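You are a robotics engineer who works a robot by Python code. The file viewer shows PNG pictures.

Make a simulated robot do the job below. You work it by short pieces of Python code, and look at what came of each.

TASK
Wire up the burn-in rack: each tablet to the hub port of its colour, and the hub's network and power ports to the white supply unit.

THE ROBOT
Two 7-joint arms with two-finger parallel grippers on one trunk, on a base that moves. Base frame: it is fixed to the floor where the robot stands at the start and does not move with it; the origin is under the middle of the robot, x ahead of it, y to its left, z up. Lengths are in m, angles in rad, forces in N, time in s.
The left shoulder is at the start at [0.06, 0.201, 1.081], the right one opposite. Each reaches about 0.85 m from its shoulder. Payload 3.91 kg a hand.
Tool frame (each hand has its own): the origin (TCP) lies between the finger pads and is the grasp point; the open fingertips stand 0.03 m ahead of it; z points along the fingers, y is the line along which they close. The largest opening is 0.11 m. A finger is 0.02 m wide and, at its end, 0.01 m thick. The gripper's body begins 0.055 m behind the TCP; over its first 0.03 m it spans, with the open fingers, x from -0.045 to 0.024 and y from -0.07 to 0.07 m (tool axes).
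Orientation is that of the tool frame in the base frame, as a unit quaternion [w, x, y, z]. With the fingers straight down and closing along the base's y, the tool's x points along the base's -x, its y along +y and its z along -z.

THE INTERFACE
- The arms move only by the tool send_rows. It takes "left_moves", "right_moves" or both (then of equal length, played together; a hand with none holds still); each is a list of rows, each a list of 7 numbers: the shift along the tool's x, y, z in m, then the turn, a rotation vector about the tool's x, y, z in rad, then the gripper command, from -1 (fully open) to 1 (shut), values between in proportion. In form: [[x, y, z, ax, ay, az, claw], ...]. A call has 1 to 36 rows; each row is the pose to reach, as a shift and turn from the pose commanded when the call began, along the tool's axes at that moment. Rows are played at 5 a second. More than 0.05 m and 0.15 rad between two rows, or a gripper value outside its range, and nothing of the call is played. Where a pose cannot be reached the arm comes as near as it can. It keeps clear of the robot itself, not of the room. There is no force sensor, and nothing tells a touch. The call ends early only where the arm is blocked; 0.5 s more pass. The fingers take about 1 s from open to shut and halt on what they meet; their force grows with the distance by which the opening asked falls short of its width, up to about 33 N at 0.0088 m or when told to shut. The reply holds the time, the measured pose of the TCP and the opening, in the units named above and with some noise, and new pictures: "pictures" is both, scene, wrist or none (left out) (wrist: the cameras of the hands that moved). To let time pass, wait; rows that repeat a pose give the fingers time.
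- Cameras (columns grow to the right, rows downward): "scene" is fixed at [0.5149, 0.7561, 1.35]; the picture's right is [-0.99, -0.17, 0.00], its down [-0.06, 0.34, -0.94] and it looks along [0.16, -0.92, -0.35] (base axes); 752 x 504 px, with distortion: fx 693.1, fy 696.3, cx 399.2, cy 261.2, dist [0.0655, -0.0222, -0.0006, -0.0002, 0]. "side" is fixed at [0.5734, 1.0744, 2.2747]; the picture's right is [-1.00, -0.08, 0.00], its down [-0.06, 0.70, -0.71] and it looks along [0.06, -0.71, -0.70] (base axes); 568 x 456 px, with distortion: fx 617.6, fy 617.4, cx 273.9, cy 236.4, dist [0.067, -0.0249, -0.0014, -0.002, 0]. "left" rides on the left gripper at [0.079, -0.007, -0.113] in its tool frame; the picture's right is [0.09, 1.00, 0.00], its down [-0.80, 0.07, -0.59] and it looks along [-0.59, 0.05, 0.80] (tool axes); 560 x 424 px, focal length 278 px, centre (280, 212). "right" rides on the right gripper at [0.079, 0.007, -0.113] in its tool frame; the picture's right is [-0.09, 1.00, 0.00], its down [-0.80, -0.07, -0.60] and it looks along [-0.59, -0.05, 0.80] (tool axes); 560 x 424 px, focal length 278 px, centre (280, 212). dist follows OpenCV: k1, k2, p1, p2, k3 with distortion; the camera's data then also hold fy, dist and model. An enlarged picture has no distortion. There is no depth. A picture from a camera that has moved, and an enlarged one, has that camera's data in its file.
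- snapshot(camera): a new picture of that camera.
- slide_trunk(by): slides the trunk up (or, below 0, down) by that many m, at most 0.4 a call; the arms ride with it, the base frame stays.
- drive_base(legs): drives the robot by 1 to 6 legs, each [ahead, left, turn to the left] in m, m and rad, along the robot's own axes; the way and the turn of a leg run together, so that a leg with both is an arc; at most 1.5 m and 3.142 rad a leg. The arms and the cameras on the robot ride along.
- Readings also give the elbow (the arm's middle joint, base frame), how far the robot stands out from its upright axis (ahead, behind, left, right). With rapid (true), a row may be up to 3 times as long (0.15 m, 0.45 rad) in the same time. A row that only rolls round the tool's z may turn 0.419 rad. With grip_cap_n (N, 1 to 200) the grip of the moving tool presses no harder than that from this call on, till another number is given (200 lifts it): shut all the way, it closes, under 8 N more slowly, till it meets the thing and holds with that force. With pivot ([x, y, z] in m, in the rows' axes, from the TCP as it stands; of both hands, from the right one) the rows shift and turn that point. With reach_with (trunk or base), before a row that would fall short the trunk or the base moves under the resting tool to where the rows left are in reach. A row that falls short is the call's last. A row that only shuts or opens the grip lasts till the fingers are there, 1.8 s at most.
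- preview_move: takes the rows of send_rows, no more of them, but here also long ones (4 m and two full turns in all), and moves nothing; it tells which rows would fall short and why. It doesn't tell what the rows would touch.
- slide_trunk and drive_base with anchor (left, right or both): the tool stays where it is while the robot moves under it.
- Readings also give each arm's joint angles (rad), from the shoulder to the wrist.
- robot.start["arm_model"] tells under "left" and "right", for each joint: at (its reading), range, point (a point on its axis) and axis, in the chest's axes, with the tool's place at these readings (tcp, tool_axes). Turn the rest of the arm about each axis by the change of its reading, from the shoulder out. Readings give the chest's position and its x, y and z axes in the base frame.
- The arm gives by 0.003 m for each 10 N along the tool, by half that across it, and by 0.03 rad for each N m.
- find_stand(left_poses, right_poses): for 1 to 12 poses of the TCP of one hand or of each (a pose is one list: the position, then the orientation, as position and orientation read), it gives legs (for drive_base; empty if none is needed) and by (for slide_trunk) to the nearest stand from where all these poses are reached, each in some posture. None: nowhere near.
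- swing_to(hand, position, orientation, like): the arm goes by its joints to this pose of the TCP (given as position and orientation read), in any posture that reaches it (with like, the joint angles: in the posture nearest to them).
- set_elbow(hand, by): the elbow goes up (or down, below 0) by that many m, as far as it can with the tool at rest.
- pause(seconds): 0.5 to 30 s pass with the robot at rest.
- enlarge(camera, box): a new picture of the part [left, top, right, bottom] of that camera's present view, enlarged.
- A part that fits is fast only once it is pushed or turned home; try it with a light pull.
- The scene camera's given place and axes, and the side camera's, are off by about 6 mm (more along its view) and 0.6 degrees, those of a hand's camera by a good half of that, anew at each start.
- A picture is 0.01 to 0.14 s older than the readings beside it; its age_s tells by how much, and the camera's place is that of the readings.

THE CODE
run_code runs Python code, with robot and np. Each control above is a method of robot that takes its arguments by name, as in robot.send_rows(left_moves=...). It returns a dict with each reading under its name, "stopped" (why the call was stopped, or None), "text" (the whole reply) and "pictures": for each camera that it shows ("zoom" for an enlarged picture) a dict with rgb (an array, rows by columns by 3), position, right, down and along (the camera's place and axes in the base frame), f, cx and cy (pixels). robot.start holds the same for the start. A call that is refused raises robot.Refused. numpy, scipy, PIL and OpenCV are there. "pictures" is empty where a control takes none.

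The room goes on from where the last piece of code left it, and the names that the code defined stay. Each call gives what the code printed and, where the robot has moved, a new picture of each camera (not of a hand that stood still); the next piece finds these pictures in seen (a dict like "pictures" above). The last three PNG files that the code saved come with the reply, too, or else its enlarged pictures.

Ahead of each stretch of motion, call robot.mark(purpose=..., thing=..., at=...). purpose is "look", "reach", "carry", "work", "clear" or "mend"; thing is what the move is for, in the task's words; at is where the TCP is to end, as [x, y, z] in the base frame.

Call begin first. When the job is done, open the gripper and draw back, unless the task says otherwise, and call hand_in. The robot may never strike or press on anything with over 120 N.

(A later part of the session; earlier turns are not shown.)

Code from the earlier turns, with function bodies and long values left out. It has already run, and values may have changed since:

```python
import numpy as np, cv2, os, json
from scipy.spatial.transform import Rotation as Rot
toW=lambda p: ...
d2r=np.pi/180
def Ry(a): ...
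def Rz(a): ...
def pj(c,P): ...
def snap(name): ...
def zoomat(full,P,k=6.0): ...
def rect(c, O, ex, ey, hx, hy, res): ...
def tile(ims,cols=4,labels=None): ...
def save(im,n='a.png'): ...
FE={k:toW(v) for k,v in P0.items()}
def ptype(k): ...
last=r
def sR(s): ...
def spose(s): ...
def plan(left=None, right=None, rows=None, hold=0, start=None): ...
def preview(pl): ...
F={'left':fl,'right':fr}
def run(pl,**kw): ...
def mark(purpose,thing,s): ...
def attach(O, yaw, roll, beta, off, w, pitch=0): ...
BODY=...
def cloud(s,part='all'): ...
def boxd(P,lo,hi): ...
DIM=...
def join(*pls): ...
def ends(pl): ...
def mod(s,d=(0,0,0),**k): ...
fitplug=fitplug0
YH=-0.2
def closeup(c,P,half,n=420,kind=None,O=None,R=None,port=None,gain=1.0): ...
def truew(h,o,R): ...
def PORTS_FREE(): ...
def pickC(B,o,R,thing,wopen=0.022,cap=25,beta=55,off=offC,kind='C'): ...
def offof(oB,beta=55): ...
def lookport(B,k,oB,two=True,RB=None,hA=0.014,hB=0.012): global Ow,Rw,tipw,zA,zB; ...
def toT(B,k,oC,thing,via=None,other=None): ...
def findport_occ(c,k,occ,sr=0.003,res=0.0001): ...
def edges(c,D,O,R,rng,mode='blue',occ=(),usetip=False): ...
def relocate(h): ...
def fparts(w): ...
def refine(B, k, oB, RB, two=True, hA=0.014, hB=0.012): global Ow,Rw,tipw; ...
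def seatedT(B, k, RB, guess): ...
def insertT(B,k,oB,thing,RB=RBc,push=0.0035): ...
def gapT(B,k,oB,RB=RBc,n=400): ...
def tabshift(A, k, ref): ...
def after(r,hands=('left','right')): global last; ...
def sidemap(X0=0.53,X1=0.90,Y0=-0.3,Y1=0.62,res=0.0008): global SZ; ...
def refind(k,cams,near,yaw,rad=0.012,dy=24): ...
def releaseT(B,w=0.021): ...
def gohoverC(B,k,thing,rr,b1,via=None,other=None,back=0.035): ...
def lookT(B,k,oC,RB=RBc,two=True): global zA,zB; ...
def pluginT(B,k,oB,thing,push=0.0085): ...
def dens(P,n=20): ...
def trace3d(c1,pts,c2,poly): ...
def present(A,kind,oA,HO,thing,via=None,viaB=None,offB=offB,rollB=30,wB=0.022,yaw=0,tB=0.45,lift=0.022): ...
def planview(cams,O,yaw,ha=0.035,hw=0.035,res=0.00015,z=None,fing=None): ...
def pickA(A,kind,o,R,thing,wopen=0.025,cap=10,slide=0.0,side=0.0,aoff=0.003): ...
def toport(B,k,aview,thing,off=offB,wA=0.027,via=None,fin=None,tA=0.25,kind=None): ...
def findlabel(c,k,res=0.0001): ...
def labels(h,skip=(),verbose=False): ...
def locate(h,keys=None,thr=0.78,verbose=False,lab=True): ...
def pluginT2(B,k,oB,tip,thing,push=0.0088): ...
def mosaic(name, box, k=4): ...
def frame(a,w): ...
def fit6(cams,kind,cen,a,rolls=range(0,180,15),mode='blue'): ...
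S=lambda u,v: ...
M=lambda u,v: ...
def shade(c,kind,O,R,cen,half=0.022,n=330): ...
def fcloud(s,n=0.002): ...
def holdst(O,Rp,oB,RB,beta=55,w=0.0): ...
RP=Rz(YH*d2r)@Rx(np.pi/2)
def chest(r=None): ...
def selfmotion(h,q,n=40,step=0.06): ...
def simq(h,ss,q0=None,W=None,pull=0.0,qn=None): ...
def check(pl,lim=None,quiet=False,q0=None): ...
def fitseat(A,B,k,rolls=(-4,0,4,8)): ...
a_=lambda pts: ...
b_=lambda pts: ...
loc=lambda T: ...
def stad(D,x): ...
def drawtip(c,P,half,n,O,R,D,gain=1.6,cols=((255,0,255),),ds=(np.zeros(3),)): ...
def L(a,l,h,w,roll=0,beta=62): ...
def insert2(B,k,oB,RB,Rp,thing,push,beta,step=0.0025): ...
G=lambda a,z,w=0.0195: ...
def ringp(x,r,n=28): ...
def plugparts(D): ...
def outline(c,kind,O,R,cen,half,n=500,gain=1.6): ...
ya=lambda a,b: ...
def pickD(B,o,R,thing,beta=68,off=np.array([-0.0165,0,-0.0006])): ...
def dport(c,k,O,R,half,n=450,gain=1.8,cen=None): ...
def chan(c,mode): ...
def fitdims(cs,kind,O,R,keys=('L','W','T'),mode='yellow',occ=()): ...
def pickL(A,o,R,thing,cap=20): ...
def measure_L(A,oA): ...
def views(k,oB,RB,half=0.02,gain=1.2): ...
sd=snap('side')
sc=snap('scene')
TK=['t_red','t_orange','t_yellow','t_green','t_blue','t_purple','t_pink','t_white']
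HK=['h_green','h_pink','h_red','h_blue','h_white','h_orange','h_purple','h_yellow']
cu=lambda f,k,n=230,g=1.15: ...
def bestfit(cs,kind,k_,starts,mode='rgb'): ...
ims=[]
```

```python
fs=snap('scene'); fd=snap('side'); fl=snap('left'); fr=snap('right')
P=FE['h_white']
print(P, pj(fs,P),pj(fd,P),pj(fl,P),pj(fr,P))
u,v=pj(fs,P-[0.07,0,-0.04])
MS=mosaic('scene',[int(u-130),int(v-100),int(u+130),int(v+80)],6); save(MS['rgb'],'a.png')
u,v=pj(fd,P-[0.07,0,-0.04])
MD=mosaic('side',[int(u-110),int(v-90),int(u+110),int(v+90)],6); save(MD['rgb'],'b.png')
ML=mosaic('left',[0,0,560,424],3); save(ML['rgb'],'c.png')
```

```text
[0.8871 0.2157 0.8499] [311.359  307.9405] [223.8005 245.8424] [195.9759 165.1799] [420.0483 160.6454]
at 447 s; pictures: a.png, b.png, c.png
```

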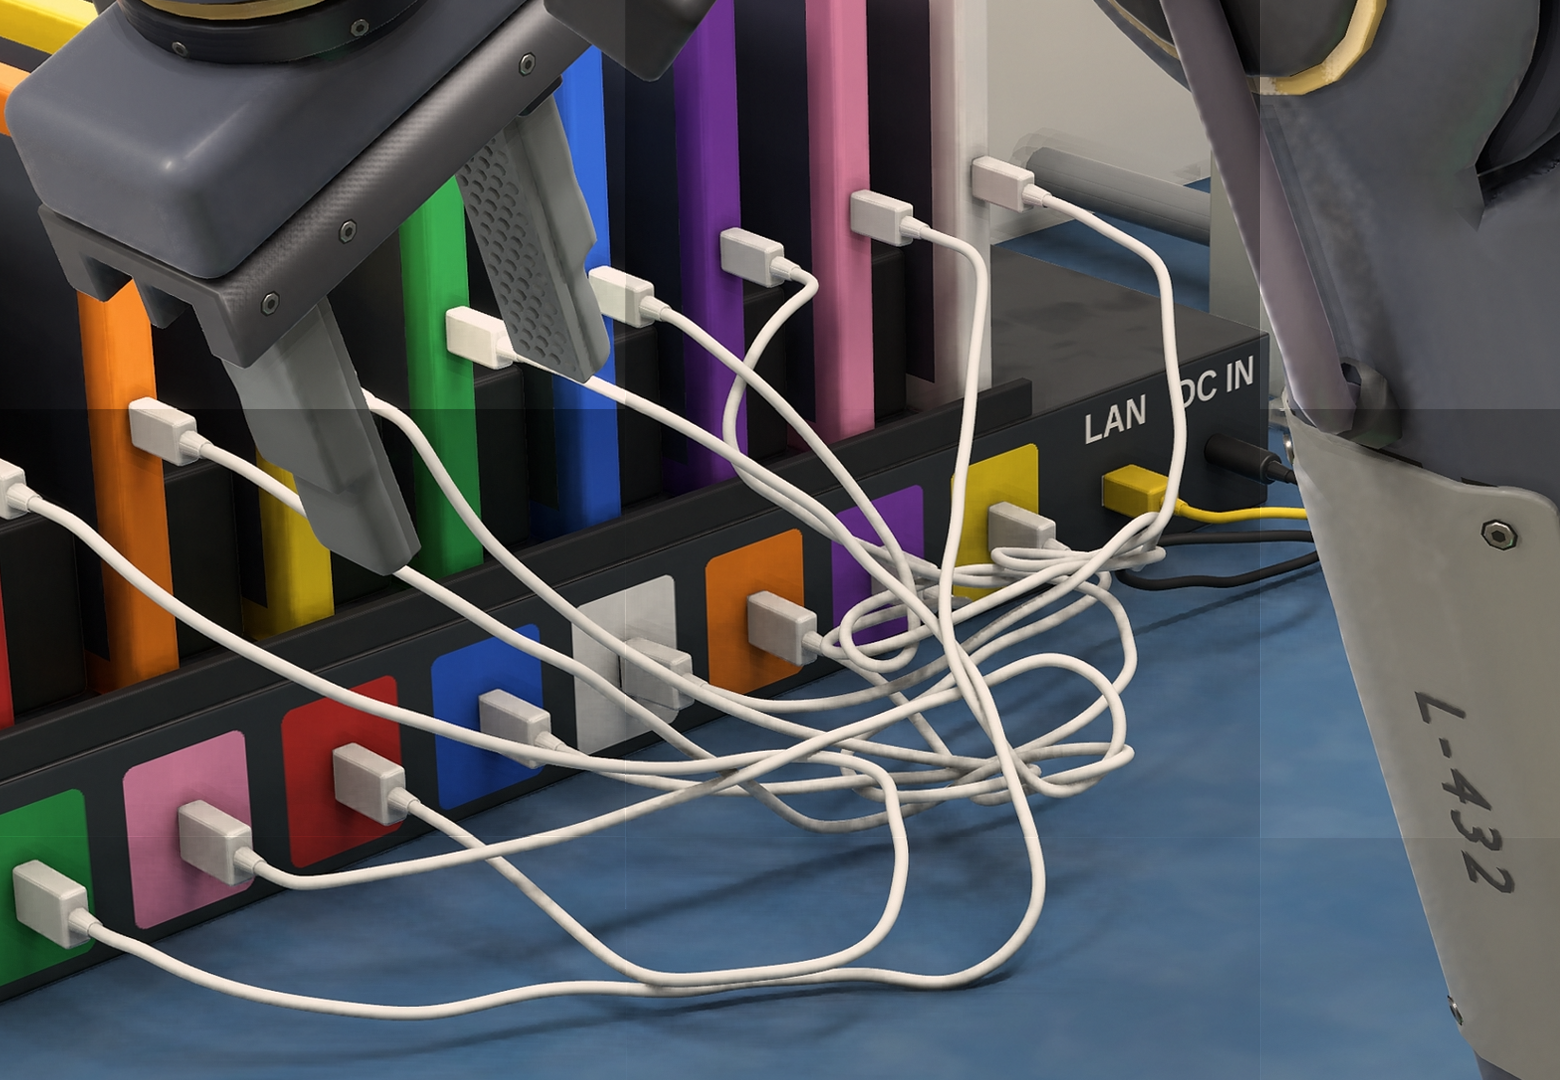

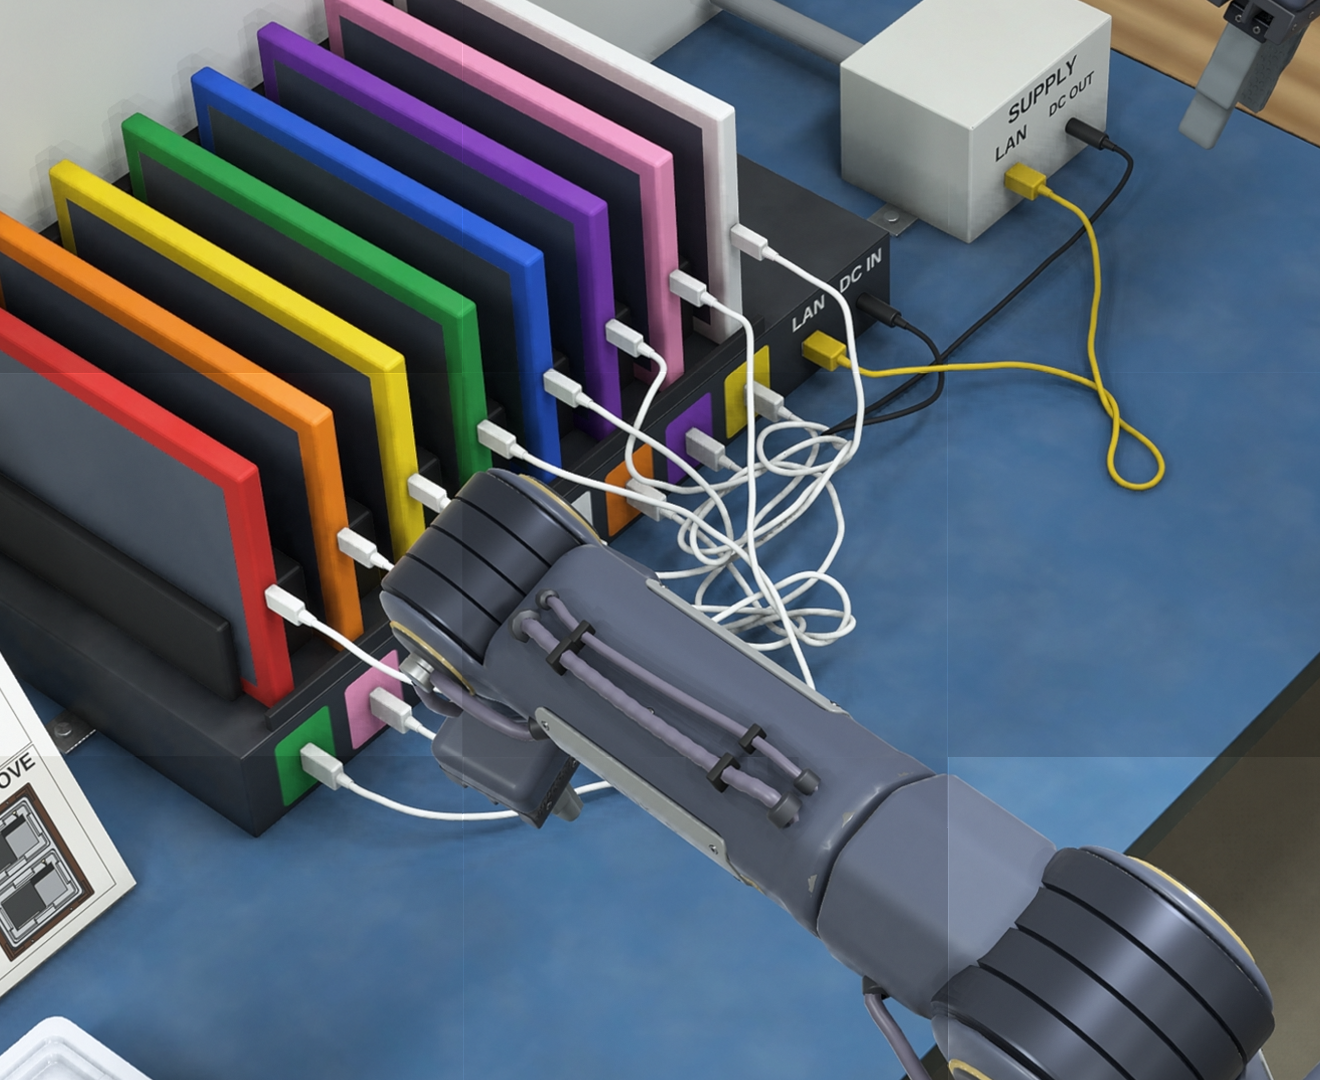

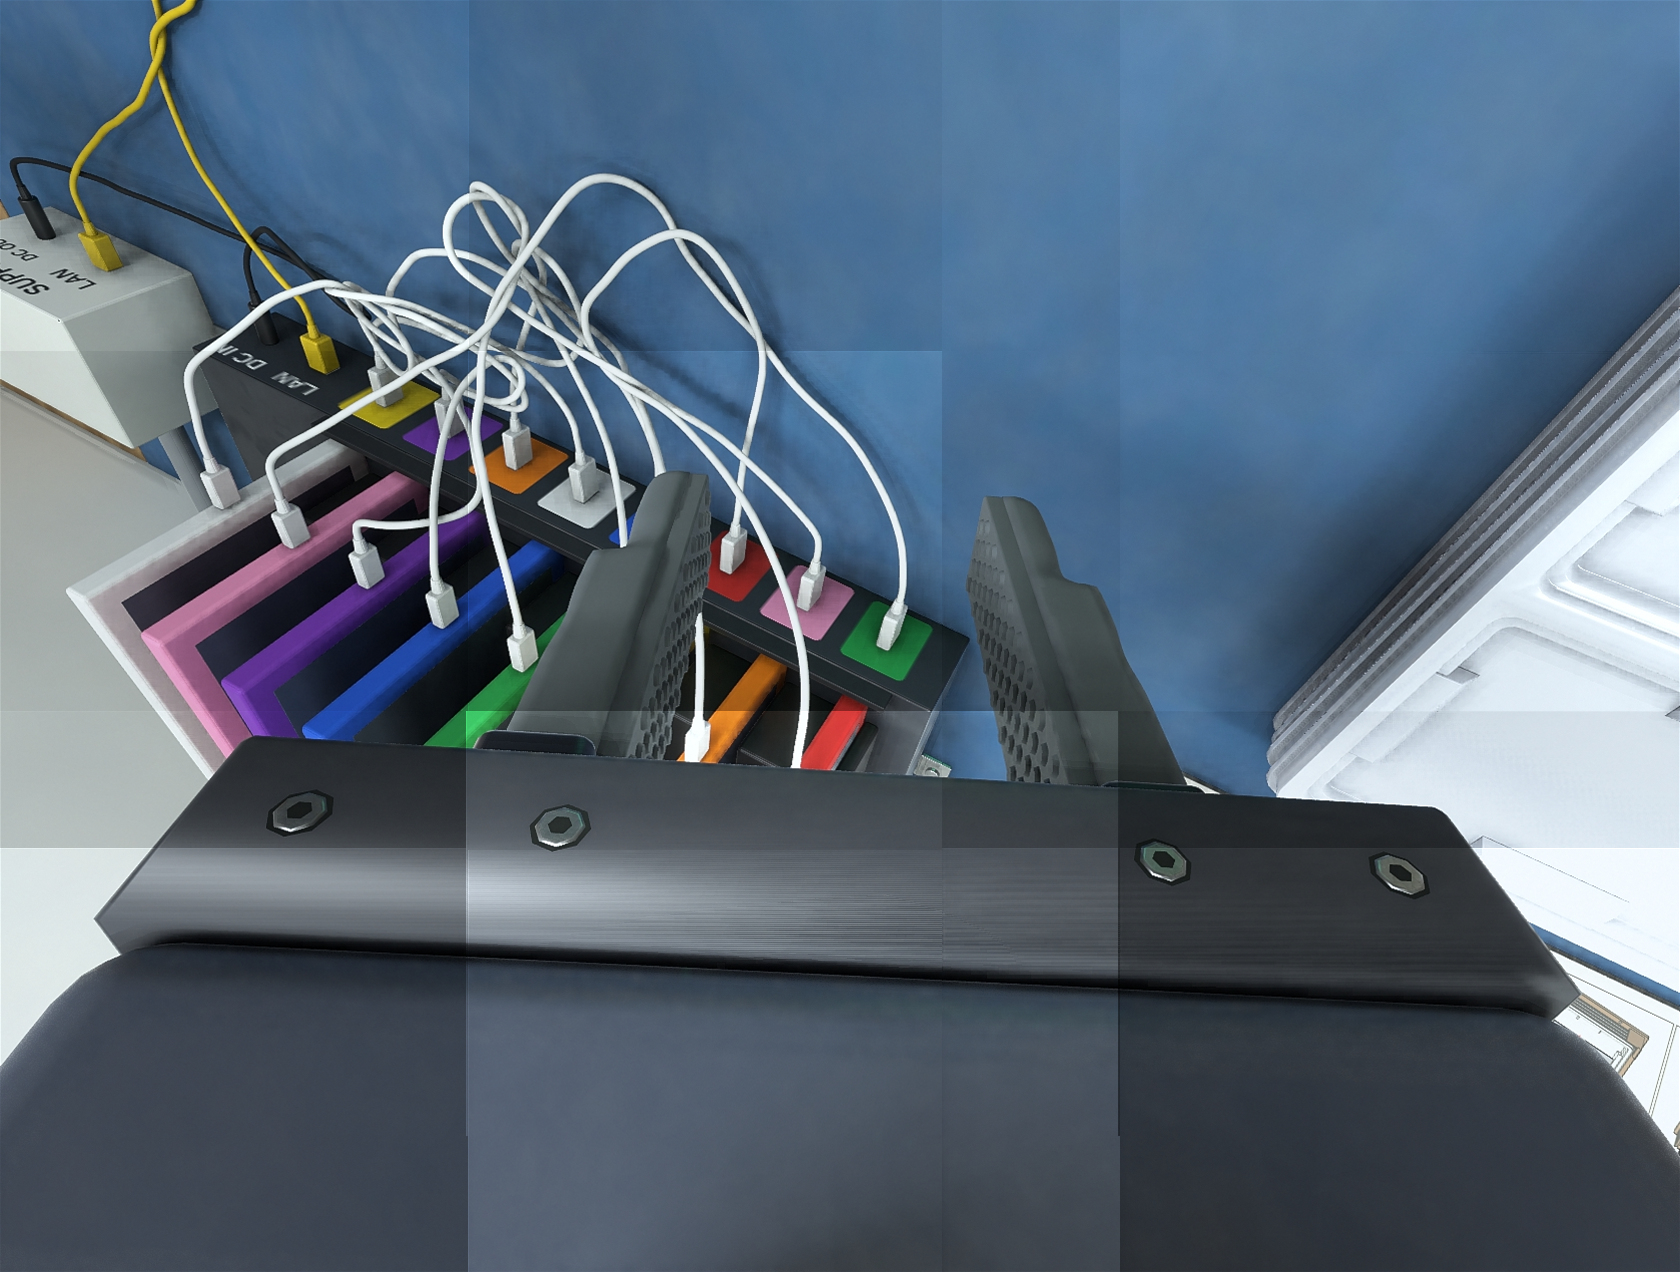

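```python
MR=mosaic('right',[300,60,560,280],6); save(MR['rgb'],'a.png')
ML=mosaic('left',[50,40,320,270],6); save(ML['rgb'],'b.png')
print(DIM)
```

```text
{'A': {'L': np.float64(0.023700370886848895), 'W': np.float64(0.015999351777662516), 'T': np.float64(0.007566509362291196), 'r': 0.0012, 'l': 0.009, 'w': 0.012, 't': 0.0045}, 'C': {'L': np.float64(0.02165782568188996), 'W': np.float64(0.012481445511360927), 'T': np.float64(0.0066309944309367146), 'r': 0.0012, 'l': 0.006, 'w': 0.008, 't': 0.0025}, 'lan': {'L': 0.0218, 'W': 0.0119, 'T': 0.0139, 'r': 0.0012, 'l': 0.0128, 'w': 0.008, 't': 0.0117}, 'Au': {'L': np.float64(0.023700370886848895), 'W': np.float64(0.007566509362291196), 'T': np.float64(0.015999351777662516), 'r': 0.0012, 'l': 0.009, 'w': 0.0045, 't': 0.012}, 'Cu': {'L': np.float64(0.02165782568188996), 'W': np.float64(0.0066309944309367146), 'T': np.float64(0.012481445511360927), 'r': 0.0012, 'l': 0.006, 'w': 0.0025, 't': 0.008}, 'dc': {'L': 0.026, 'W': 0.011, 'T': 0.011, 'r': 0.001, 'l': 0.008, 'w': 0.0055, 't': 0.0055, 'round': True}}
at 447 s; pictures: a.png, b.png
```

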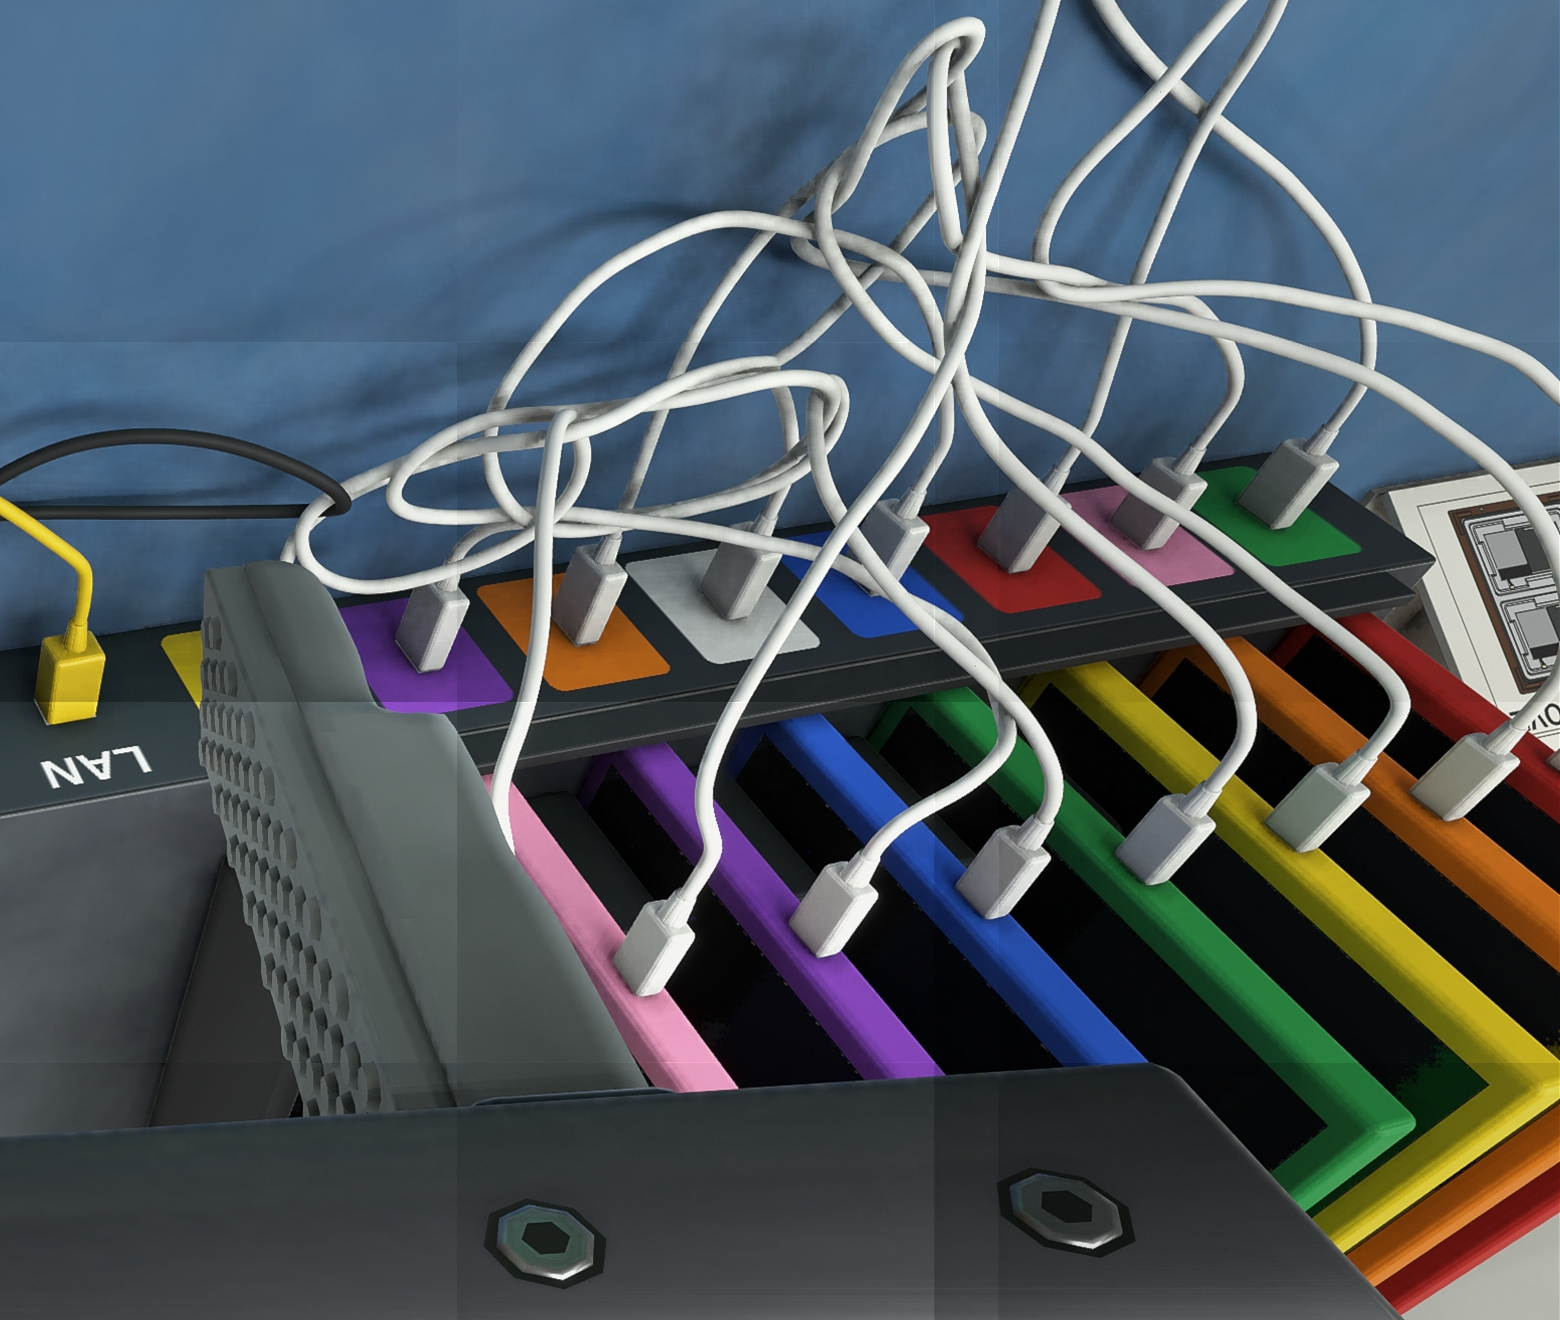

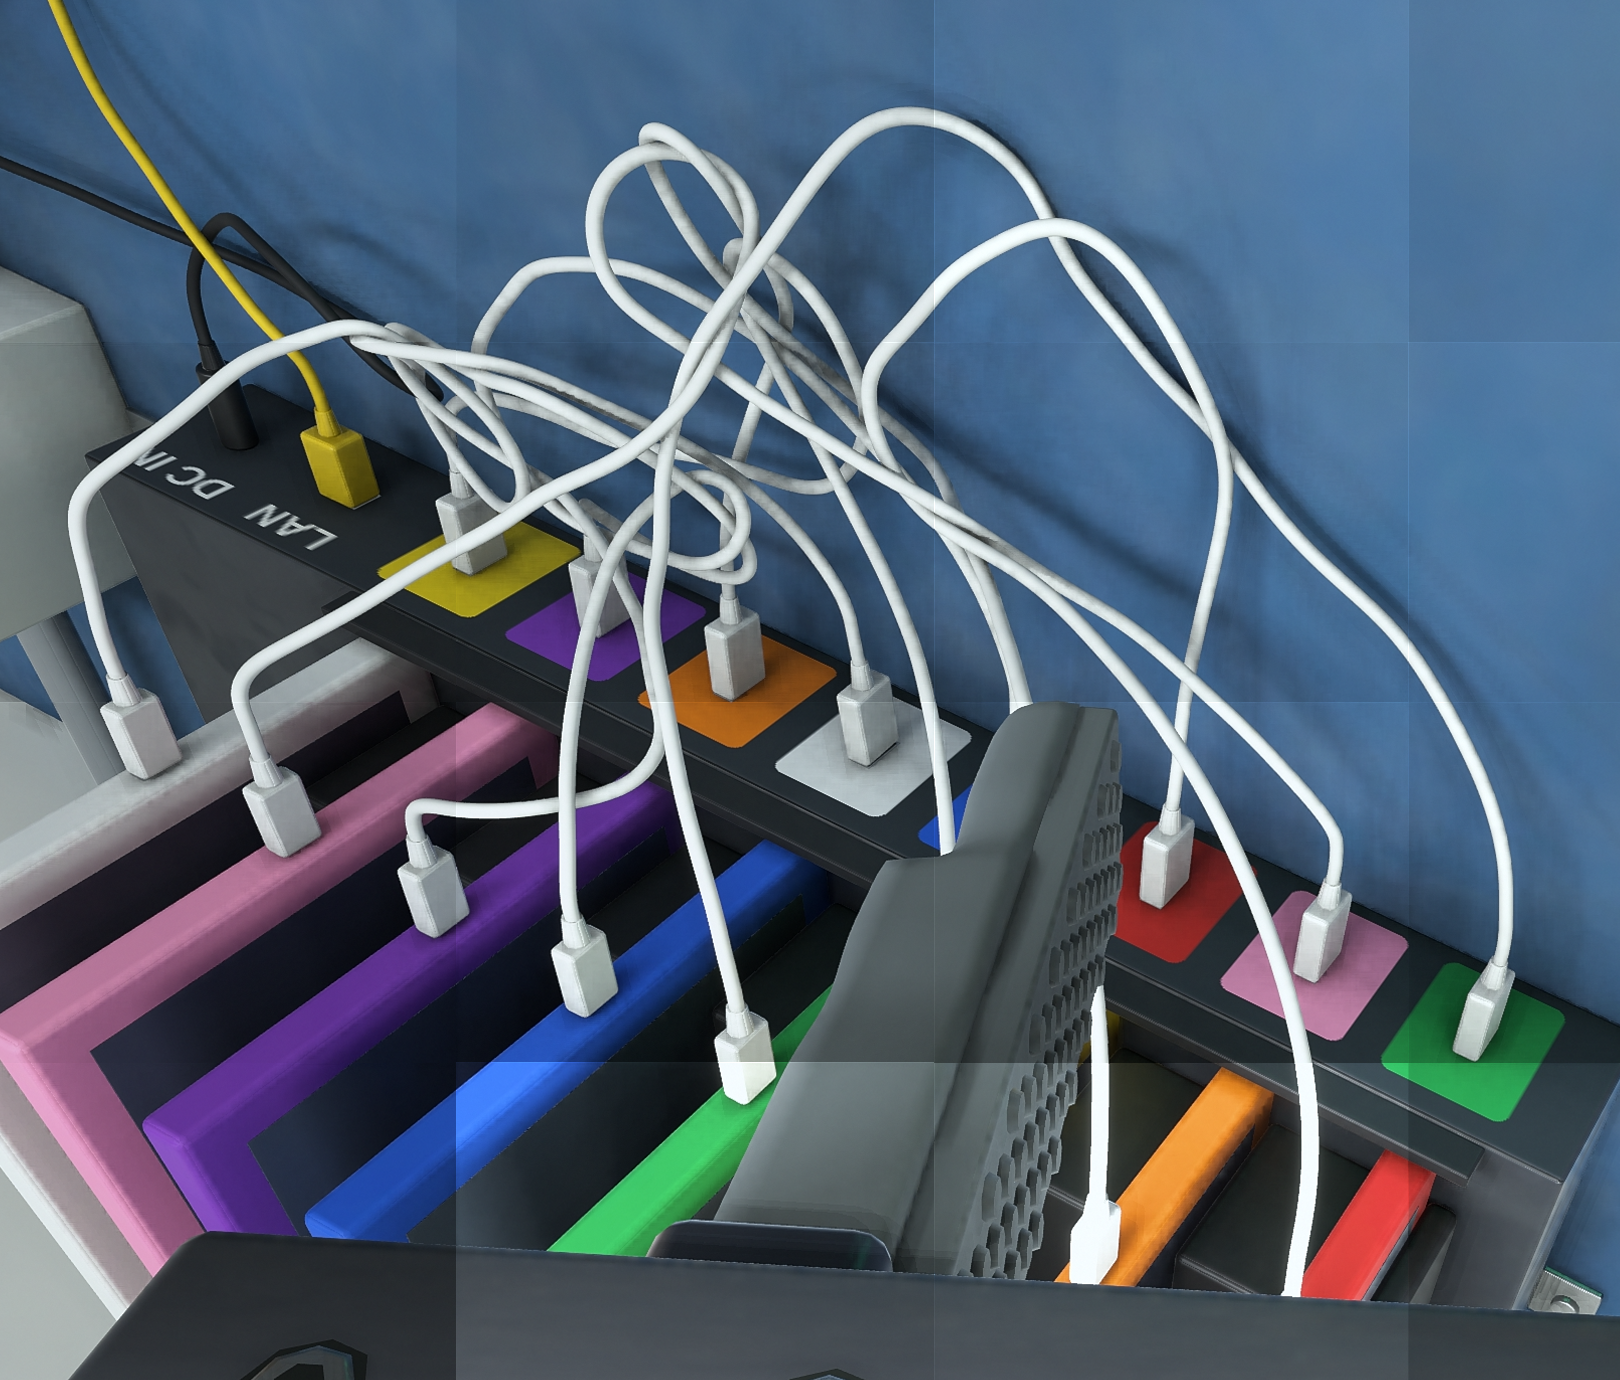

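```python
LR={'blue':[(1040,820),(1055,780),(1030,725),(980,670),(900,600),(850,540),(822,480),(815,420),(825,395)],
'green':[(1210,790),(1245,720),(1210,650),(1100,550),(1000,460),(963,390),(965,330),(980,220),(1020,100),(1050,0)],
'purple':[(870,860),(910,815),(980,775),(1005,720),(985,665),(920,615),(860,580),(800,550),(700,527),(560,515)],
'pink':[(685,895),(712,850),(706,790),(740,690),(800,600),(860,510),(930,400),(955,300),(975,240),(965,120),(955,50)],
'yellow':[(1365,760),(1403,705),(1370,660),(1250,570),(1100,455),(1000,405),(900,345),(835,260),(825,195),(880,110),(940,35),(980,30)],
'hwhite':[(765,515),(785,470),(792,420),(775,370),(720,370),(600,410),(480,420),(400,470)],
'orange':[(1520,725),(1565,660),(1555,560),(1500,465),(1400,395),(1280,345),(1120,305),(950,275),(830,258),(800,240)],
'hblue':[(915,490),(943,430),(940,350),(915,285),(860,248),(750,218),(650,242),(560,310),(500,400),(495,470)],
'loopb':[(825,395),(838,420),(800,465),(700,500),(600,520),(470,520),(400,495)],
'loopc':[(600,420),(700,390),(790,375),(835,385),(835,425),(780,470),(700,495)]}
LL={'blue':[(572,920),(567,830),(572,700),(590,610),(620,540),(670,490),(710,475),(740,510),(730,550),(690,562),(620,540)],
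'green':[(737,1010),(700,880),(668,750),(652,640),(660,520),(672,430),(700,370),(760,250),(830,160),(900,118),(980,135),(1040,205)],
'purple':[(415,840),(420,808),(500,810),(600,797),(650,765),(655,710),(635,620),(590,530),(540,480),(470,410)],
'pink':[(258,760),(240,690),(290,640),(400,580),(540,495),(640,445),(690,380),(740,270),(745,200),(700,155),(640,150),(597,210),(620,295),(700,360)],
'yellow':[(947,850),(935,720),(895,600),(835,480),(780,370),(720,270),(660,180),(647,130)],
'hwhite':[(858,660),(845,600),(800,535),(740,480),(640,425),(520,372),(400,345),(355,340)],
'loopc':[(360,342),(450,362),(540,395),(650,455),(720,510),(750,560),(725,578),(660,565),(590,530)]}
LS={'blue':[(665,310),(740,365),(830,460),(890,540),(915,600),(905,650),(870,665),(845,635),(865,605),(930,595)],
'green':[(520,357),(600,385),(700,435),(800,505),(880,570),(940,635),(990,710),(1025,810),(1040,880),(1010,955),(950,985)],
'purple':[(785,270),(812,285),(770,325),(735,400),(735,450),(770,490),(850,540),(940,580),(1050,575)],
'pink':[(925,230),(975,260),(978,340),(960,480),(945,600),(955,670),(990,740),(1050,792),(1100,775),(1120,720),(1090,670),(1040,660),(950,690)],
'yellow':[(370,398),(420,430),(470,520),(560,605),(680,685),(800,735),(930,765),(1040,755),(1125,750)],
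'hwhite':[(705,690),(770,707),(850,700),(920,675),(1000,635),(1080,580),(1150,520)],
'orange':[(205,450),(290,500),(410,578),(500,635),(580,672),(680,740),(770,805),(840,828),(920,810),(1000,785)],
'hblue':[(560,748),(640,780),(750,790),(850,785),(950,778),(1050,745),(1120,690),(1125,620),(1090,585)],
'loopc':[(1150,520),(1080,575),(980,612),(900,640),(850,650),(828,645),(850,615),(920,585)]}
TR={}
for k in LR:
    for nm,c2,L2 in (('L',ML,LL),('S',MS,LS)):
        if k in L2:
            T=trace3d(MR,LR[k],c2,L2[k]); TR[k,nm]=T; print(k,nm); print(np.round(T,3))
```

```text
blue L
[[0.864 0.216 0.964 0.197]
 [0.853 0.215 0.962 0.151]
 [0.842 0.208 0.952 0.206]
 [0.834 0.2   0.94  0.176]
 [0.826 0.187 0.921 0.172]
 [0.818 0.18  0.906 0.158]
 [0.813 0.182 0.889 0.013]
 [0.802 0.181 0.88  0.076]
 [0.799 0.185 0.875 0.04 ]]
blue S
[[0.863 0.216 0.965 0.233]
 [0.853 0.215 0.962 0.187]
 [0.841 0.208 0.952 0.186]
 [0.834 0.2   0.939 0.047]
 [0.826 0.187 0.92  0.222]
 [0.818 0.181 0.906 0.138]
 [0.81  0.178 0.892 0.197]
 [0.81  0.193 0.869 0.068]
 [0.802 0.191 0.87  0.014]]
green L
[[0.864 0.266 0.966 0.09 ]
 [0.842 0.261 0.963 0.105]
 [0.826 0.248 0.953 0.225]
 [0.809 0.223 0.932 0.091]
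 [0.797 0.206 0.91  0.066]
 [0.786 0.199 0.897 0.065]
 [0.774 0.198 0.891 0.076]
 [0.756 0.201 0.877 0.316]
 [0.735 0.208 0.866 0.279]
 [0.72  0.216 0.853 0.076]]
green S
[[0.864 0.266 0.965 0.734]
 [0.843 0.263 0.963 0.007]
 [0.827 0.249 0.953 0.095]
 [0.81  0.225 0.931 0.206]
 [0.797 0.206 0.909 0.333]
 [0.786 0.199 0.897 0.195]
 [0.775 0.198 0.89  0.014]
 [0.756 0.2   0.878 0.257]
 [0.735 0.208 0.865 0.208]
 [0.72  0.216 0.853 0.027]]
purple L
[[0.864 0.167 0.965 0.087]
 [0.852 0.172 0.963 0.081]
 [0.845 0.189 0.961 0.003]
 [0.843 0.205 0.949 0.13 ]
 [0.841 0.212 0.932 0.01 ]
 [0.837 0.203 0.916 0.097]
 [0.832 0.191 0.906 0.024]
 [0.828 0.178 0.896 0.012]
 [0.827 0.158 0.883 0.083]
 [0.828 0.128 0.869 0.016]]
purple S
[[0.866 0.168 0.964 0.017]
 [0.852 0.173 0.963 0.034]
 [0.845 0.189 0.961 0.028]
 [0.842 0.204 0.949 0.152]
 [0.841 0.211 0.933 0.016]
 [0.837 0.203 0.916 0.089]
 [0.832 0.192 0.905 0.048]
 [0.829 0.18  0.895 0.111]
 [0.828 0.16  0.882 0.119]
 [0.829 0.129 0.868 0.001]]
pink L
[[0.863 0.116 0.965 0.138]
 [0.849 0.117 0.964 0.064]
 [0.84  0.118 0.955 0.009]
 [0.827 0.131 0.939 0.151]
 [0.813 0.148 0.928 0.009]
 [0.799 0.164 0.916 0.37 ]
 [0.783 0.184 0.903 0.093]
 [0.769 0.195 0.886 0.094]
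 [0.759 0.199 0.88  0.039]
 [0.74  0.199 0.862 0.1  ]
 [0.726 0.191 0.858 0.   ]]
pink S
[[0.863 0.116 0.965 0.156]
 [0.85  0.118 0.964 0.015]
 [0.84  0.118 0.954 0.034]
 [0.827 0.131 0.939 0.275]
 [0.813 0.148 0.928 0.177]
 [0.8   0.164 0.917 0.268]
 [0.783 0.184 0.902 0.025]
 [0.77  0.197 0.885 0.189]
 [0.759 0.2   0.879 0.027]
 [0.73  0.179 0.88  0.057]
 [0.723 0.183 0.865 0.006]]
yellow L
[[ 0.837  0.3    0.952 27.767]
 [ 0.828  0.304  0.952 21.845]
 [ 0.827  0.303  0.944 15.859]
 [ 0.832  0.294  0.922  2.169]
 [ 0.817  0.267  0.89   0.204]
 [ 0.811  0.246  0.873  0.136]
 [ 0.8    0.221  0.858  0.202]
 [ 0.779  0.196  0.849  0.046]
 [ 0.761  0.184  0.849  0.147]
 [ 0.738  0.178  0.859  0.124]
 [ 0.72   0.178  0.865  0.038]
 [ 0.717  0.183  0.869  0.072]]
yellow S
[[0.865 0.315 0.966 0.401]
 [0.849 0.316 0.963 0.05 ]
 [0.842 0.311 0.952 0.068]
 [0.834 0.296 0.923 0.208]
 [0.818 0.267 0.89  0.085]
 [0.811 0.246 0.873 0.069]
 [0.801 0.222 0.857 0.357]
 [0.78  0.198 0.848 0.01 ]
 [0.761 0.183 0.85  0.101]
 [0.738 0.178 0.858 0.133]
 [0.72  0.179 0.864 0.546]
 [0.718 0.185 0.867 0.054]]
hwhite L
[[0.854 0.213 0.851 0.045]
 [0.839 0.212 0.852 0.151]
 [0.821 0.202 0.854 0.015]
 [0.774 0.143 0.896 0.002]
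 [0.782 0.143 0.883 0.198]
 [0.82  0.154 0.84  0.008]
 [0.817 0.116 0.842 0.007]
 [0.866 0.134 0.794 0.039]]
hwhite S
[[0.855 0.214 0.851 0.051]
 [0.839 0.211 0.852 0.034]
 [0.821 0.202 0.854 0.131]
 [0.797 0.178 0.864 0.038]
 [0.789 0.152 0.874 0.003]
 [0.794 0.121 0.875 0.303]
 [0.794 0.089 0.881 4.794]
 [0.823 0.09  0.855 3.241]]
orange S
[[0.864 0.367 0.965 0.296]
 [0.845 0.366 0.962 0.176]
 [0.822 0.354 0.949 0.004]
 [0.804 0.338 0.932 0.014]
 [0.793 0.316 0.914 0.043]
 [0.788 0.295 0.895 0.188]
 [0.788 0.269 0.87  0.11 ]
 [0.79  0.241 0.845 0.139]
 [0.789 0.214 0.831 0.027]
 [0.783 0.2   0.833 0.   ]]
hblue S
[[0.855 0.265 0.85  0.161]
 [0.836 0.263 0.849 0.24 ]
 [0.81  0.248 0.847 0.19 ]
 [0.79  0.228 0.847 0.041]
 [0.779 0.206 0.845 0.041]
 [0.767 0.169 0.845 0.029]
 [0.767 0.138 0.852 0.014]
 [0.78  0.118 0.854 0.061]
 [0.798 0.105 0.861 0.156]
 [0.868 0.163 0.798 0.214]]
loopc L
[[0.81  0.138 0.858 0.034]
 [0.79  0.143 0.879 0.154]
 [0.779 0.153 0.892 0.002]
 [0.764 0.137 0.918 0.013]
 [0.809 0.195 0.873 0.042]
 [0.825 0.191 0.869 0.037]
 [0.837 0.179 0.859 0.052]]
loopc S
[[0.796 0.122 0.876 0.059]
 [0.788 0.141 0.881 0.031]
 [0.786 0.163 0.883 0.07 ]
 [0.793 0.182 0.879 0.044]
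 [0.81  0.197 0.872 0.015]
 [0.826 0.192 0.868 0.001]
 [0.822 0.16  0.877 0.014]]
at 447 s; pictures: none, as the robot has not moved
```

```python
LR['red']=[(1560,400),(1500,350),(1380,310),(1250,288),(1100,297),(1045,275),(1050,210),(1150,100),(1230,10)]
LS['red']=[(35,500),(150,590),(300,680),(450,735),(600,763),(760,760),(850,757),(895,800),(900,900),(850,960),(750,978)]
LR['hpink']=[(1195,445),(1240,380),(1200,310),(1100,283),(960,250),(940,150),(945,50)]
LS['hpink']=[(265,870),(330,885),(480,855),(640,815),(760,770),(900,710),(1040,660),(1110,690)]
for k in('red','hpink'): TR[k,'S']=trace3d(MR,LR[k],MS,LS[k]); print(k,np.round(TR[k,'S'],3))
LEAD={'blue':TR['blue','L'][:,:3],'green':TR['green','L'][:,:3],'purple':TR['purple','L'][:,:3],'pink':TR['pink','L'][:,:3],'yellow':TR['yellow','S'][:,:3],'hwhite':TR['hwhite','S'][:6,:3],'orange':TR['orange','S'][:,:3],'hblue':TR['hblue','S'][:9,:3],'loopc':TR['loopc','S'][:,:3],'red':TR['red','S'][:,:3],'hpink':TR['hpink','S'][:,:3]}
def densify(P,st=0.002):
    d=np.r_[0,np.cumsum(np.linalg.norm(np.diff(P,axis=0),axis=1))]; t=np.arange(0,d[-1],st); return np.stack([np.interp(t,d,P[:,i]) for i in range(3)],1)
LD={k:densify(v) for k,v in LEAD.items()}
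print(BODY.shape,BODY.min(0),BODY.max(0))
for z0 in np.arange(-0.05,-0.24,-0.01):
    m=(BODY[:,2]<=z0)&(BODY[:,2]>z0-0.01)
    if m.any(): print(round(z0,3),np.round(BODY[m].min(0),3),np.round(BODY[m].max(0),3))
for P in fparts(0.017): print(np.round(P.min(0),4),np.round(P.max(0),4))
print(last['left_joint angles'],last['right_joint angles'],toW(last['left_elbow']),toW(last['right_elbow']))
```

```text
red [[0.799 0.37  0.917 0.22 ]
 [0.79  0.353 0.906 0.321]
 [0.784 0.325 0.892 0.196]
 [0.781 0.294 0.88  0.295]
 [0.786 0.263 0.869 0.174]
 [0.78  0.245 0.865 0.116]
 [0.763 0.236 0.864 0.081]
 [0.739 0.247 0.864 0.089]
 [0.722 0.261 0.859 0.044]]
hpink [[0.855 0.365 0.849 0.404]
 [0.832 0.361 0.851 0.124]
 [0.801 0.315 0.859 0.12 ]
 [0.786 0.268 0.863 0.082]
 [0.763 0.201 0.876 0.081]
 [0.737 0.177 0.879 0.119]
 [0.724 0.175 0.876 6.111]]
(1648, 3) [-0.0498 -0.062  -0.25  ] [ 0.1097  0.062  -0.055 ]
-0.05 [-0.024 -0.062 -0.055] [ 0.024  0.062 -0.055]
-0.06 [-0.024 -0.062 -0.069] [ 0.024  0.062 -0.062]
-0.07 [-0.047 -0.062 -0.078] [ 0.024  0.062 -0.07 ]
-0.08 [-0.047 -0.062 -0.086] [ 0.024  0.062 -0.084]
-0.09 [-0.047 -0.062 -0.098] [ 0.024  0.062 -0.091]
-0.1 [-0.047 -0.062 -0.109] [ 0.094  0.062 -0.102]
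-0.11 [-0.047 -0.062 -0.12 ] [ 0.102  0.062 -0.111]
-0.12 [-0.043 -0.043 -0.129] [ 0.11   0.043 -0.121]
-0.13 [-0.043 -0.043 -0.139] [ 0.105  0.043 -0.13 ]
-0.14 [-0.043 -0.043 -0.147] [ 0.089  0.043 -0.141]
-0.15 [-0.05  -0.05  -0.154] [ 0.05   0.05  -0.154]
-0.16 [-0.05 -0.05 -0.17] [ 0.05   0.05  -0.162]
-0.17 [-0.05  -0.05  -0.178] [ 0.05   0.05  -0.178]
-0.18 [-0.05  -0.05  -0.186] [ 0.05   0.05  -0.186]
-0.19 [-0.05  -0.05  -0.194] [ 0.05   0.05  -0.194]
-0.2 [-0.05 -0.05 -0.21] [ 0.05   0.05  -0.202]
-0.21 [-0.05  -0.05  -0.218] [ 0.05   0.05  -0.218]
-0.22 [-0.05  -0.05  -0.226] [ 0.05   0.05  -0.226]
-0.23 [-0.05  -0.05  -0.234] [ 0.05   0.05  -0.234]
[-0.01  -0.019  0.008] [ 0.01   -0.0085  0.03  ]
[-0.01   -0.0265 -0.055 ] [ 0.01   -0.0085  0.008 ]
[-0.01    0.0085  0.008 ] [0.01  0.019 0.03 ]
[-0.01    0.0085 -0.055 ] [0.01   0.0265 0.008 ]
[-0.002, 0.037, 0.084, 1.616, 0.054, 1.276, 0.161] [0.194, 0.164, -0.073, 1.309, 0.01, 1.436, -0.401] [0.2957 0.5661 1.2666] [ 0.339  -0.0764  1.2599]
at 447 s; pictures: none, as the robot has not moved
```

```python
def hboxes(w):
    B_=[('f',P.min(0),P.max(0)) for P in fparts(w)]
    B_+=[('b',np.array([-.024,-.062,-.07]),np.array([.024,.062,-.055])),('b',np.array([-.047,-.062,-.12]),np.array([.024,.062,-.07])),('c',np.array([.024,-.025,-.145]),np.array([.105,.025,-.102]))]
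    return B_
def leadpen(s,thr=-0.004):
    p,R=spose(s); out={}
    for k,P in LD.items():
        Q=(P-p)@R
        for nm,lo,hi in hboxes(max(s[7],0)):
            d=np.maximum(lo-Q,Q-hi); sd=np.where((d<0).all(1),d.max(1),np.linalg.norm(np.maximum(d,0),axis=1))-0.0018
            if nm in 'bc': # depth along the tool axis
                ins=(d[:,:2]<0.0018).all(1)&(Q[:,2]<hi[2]+0.0018); 
                if ins.any(): sd=np.where(ins,Q[:,2]-hi[2]-0.0018,sd)
            v=-sd.min()
            if v>thr: out[k+':'+nm]=max(out.get(k+':'+nm,-9),round(float(v*1000)))
    return out
Ow=FE['h_white']+[-0.0011,0,0]
for be in (30,35,40,45,50,55):
    s=attach(Ow,YH,0,be,[-0.0135,0,-0.0045],0.016)
    print(be,leadpen(s),'cam low',cloud(s,'body')[:,2].min().round(3),'to tablet plugs',np.round(boxd(cloud(s,'body'),[0.862,0.05,0.957],[0.9,0.43,0.972]),3))
```

```text
30 {'blue:f': -3, 'green:b': 32, 'green:c': 6, 'pink:b': 32, 'pink:c': 3, 'yellow:f': 1, 'hwhite:f': -1, 'hwhite:b': 3, 'orange:b': 7, 'loopc:f': 6, 'loopc:b': 11, 'red:b': 8, 'hpink:b': -2} cam low 0.829 to tablet plugs 0.056
35 {'blue:b': -3, 'green:b': 25, 'green:c': -1, 'pink:b': 25, 'pink:c': -3, 'yellow:f': -3, 'hwhite:f': -3, 'hwhite:b': 1, 'orange:b': 6, 'loopc:f': 3, 'loopc:b': 9, 'red:b': -2} cam low 0.846 to tablet plugs 0.047
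40 {'blue:b': 1, 'green:b': 21, 'pink:b': 22, 'hwhite:f': -3, 'orange:b': -2, 'loopc:f': -1, 'loopc:b': 2} cam low 0.861 to tablet plugs 0.038
45 {'blue:b': 6, 'green:b': 24, 'purple:f': -1, 'pink:b': 20, 'hwhite:f': -4} cam low 0.875 to tablet plugs 0.028
50 {'blue:f': -3, 'blue:b': 11, 'green:b': 27, 'purple:f': 3, 'purple:b': 4, 'pink:b': 18, 'hwhite:f': -4} cam low 0.888 to tablet plugs 0.018
55 {'blue:f': -3, 'blue:b': 17, 'green:b': 32, 'purple:f': 7, 'purple:b': 13, 'pink:b': 18} cam low 0.901 to tablet plugs 0.009
at 447 s; pictures: none, as the robot has not moved
```

```python
be=43; offM=np.array([-0.0135,0,-0.0042])
G=attach(Ow+[0,-0.0003,0],YH,0,be,offM,0.016); bk=-sR(G)[:,2]
wps=[mod(G,bk*0.17+[0,0.075,0.01],beta=52,roll=-6,w=0.016),mod(G,bk*0.115+[0,0.029,0],w=0.005),mod(G,bk*0.075+[0,0.023,0],w=0.005),mod(G,bk*0.05+[0,0.009,0],w=0.010),mod(G,bk*0.03,w=0.016)]
p=plan(left=wps); check(p)
for s in p['left']: print(np.round(s,3),leadpen(s,-0.006))
p2=plan(left=[G],start=ends(p)); check(join(p,p2))
print(preview(join(p,p2)))
```

```text
rows 13 clear: {}
  left elbow low 1.21 end [-0.6   0.86 -0.06  1.54 -1.42  0.6   1.6   0.49  0.39  1.21] margin 0.78 (j6)
[  0.659   0.433   1.037  78.715   4.665   0.    -24.124   0.048] {}
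[  0.67    0.415   1.031  75.308   3.813   0.    -21.804   0.044] {}
[  0.685   0.389   1.02   70.457   2.677   0.    -18.502   0.038] {}
[  0.703   0.359   1.007  64.834   1.487   0.    -14.681   0.032] {}
[  0.722   0.328   0.993  59.117   0.476   0.    -10.804   0.025] {}
[ 0.741  0.301  0.978 53.979 -0.125  0.    -7.331  0.018] {}
[ 0.757  0.279  0.963 49.545 -0.2    0.    -4.357  0.013] {}
[ 0.773  0.257  0.943 44.852 -0.2    0.    -1.231  0.007] {}
[ 0.791  0.244  0.921 43.    -0.2    0.     0.     0.005] {}
[ 0.816  0.239  0.899 43.    -0.2    0.     0.     0.005] {'green:f': 0}
[ 0.836  0.225  0.88  43.    -0.2    0.     0.     0.01 ] {'green:f': 10}
[ 0.846  0.218  0.87  43.    -0.2    0.     0.     0.014] {'green:f': 7, 'purple:f': -5}
[ 0.851  0.216  0.866 43.    -0.2    0.     0.     0.016] {'blue:f': -6, 'green:f': 4, 'purple:f': -2, 'loopc:f': -4}
rows 16 clear: {'lf-hub': (8.3, 15), 'lf-tabs': (14.4, 15), 'lf-table': (18.4, 15)}
  left elbow low 1.19 end [-0.57  0.93 -0.07  1.47 -1.43  0.56  1.6   0.51  0.38  1.19] margin 0.78 (j6)
{'stopped': None, 'text': 'every row is in reach', 'every row is in reach': '', 'pictures': {}}
at 447 s; pictures: scene, side
```

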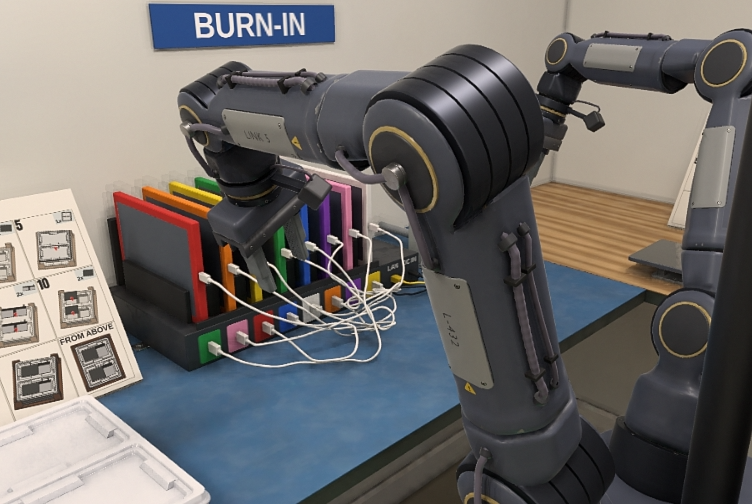

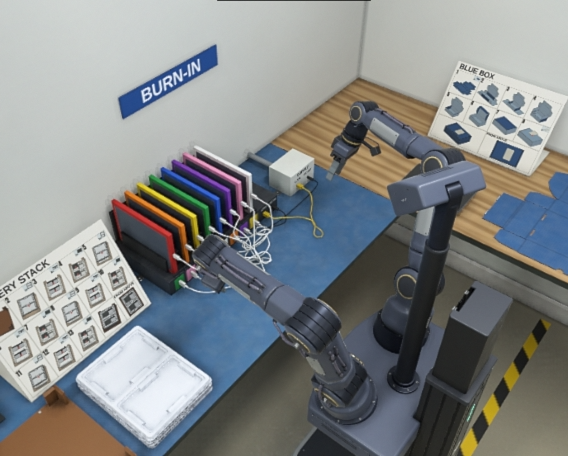

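```python
wps=[mod(G,bk*0.17+[0,0.075,0.01],beta=52,roll=-6,w=0.014),mod(G,bk*0.115+[0,0.032,0],w=0.005),mod(G,bk*0.075+[0,0.027,0],w=0.005),mod(G,bk*0.05+[0,0.010,0],w=0.011),mod(G,bk*0.028,w=0.017)]
p=plan(left=list(zip([0.38,0.54,0.68,0.84,1.0],wps)),rows=20); check(p)
print([leadpen(s,-0.006) for s in p['left'][9:]])
mark('mend','white tablet lead: plug in the white hub port',G)
run(p)
locate('left',[]) if False else None
z=zoomat(F['left'],FE['h_white']-[0.02,0,0],3); save(z['rgb'],'a.png')
```

```text
rows 20 clear: {'lf-hub': (28.8, 19)}
  left elbow low 1.21 end [-0.6   0.86 -0.06  1.54 -1.42  0.59  1.6   0.5   0.39  1.21] margin 0.77 (j6)
[{}, {}, {}, {'green:f': -4}, {'green:f': -2, 'yellow:f': -4}, {'green:f': 3, 'yellow:f': -5}, {'green:f': 7}, {'green:f': 10}, {'green:f': 8}, {'green:f': 6, 'purple:f': -3, 'loopc:f': -5}, {'blue:f': -6, 'green:f': 4, 'green:b': -6, 'purple:f': -2, 'hwhite:f': -6, 'loopc:f': -4}]
t=452.3 stopped=None
 left tip[0.8518 0.2143 0.8659] err[-0.3 -1.3  1.1] rot[-4. -1. -7.] w=0.0169 q=[-0.6  0.9 -0.   1.6 -1.4  0.6  1.6] el[0.5  0.4  1.21]
at 453 s; pictures: scene, left, side, a.png
```

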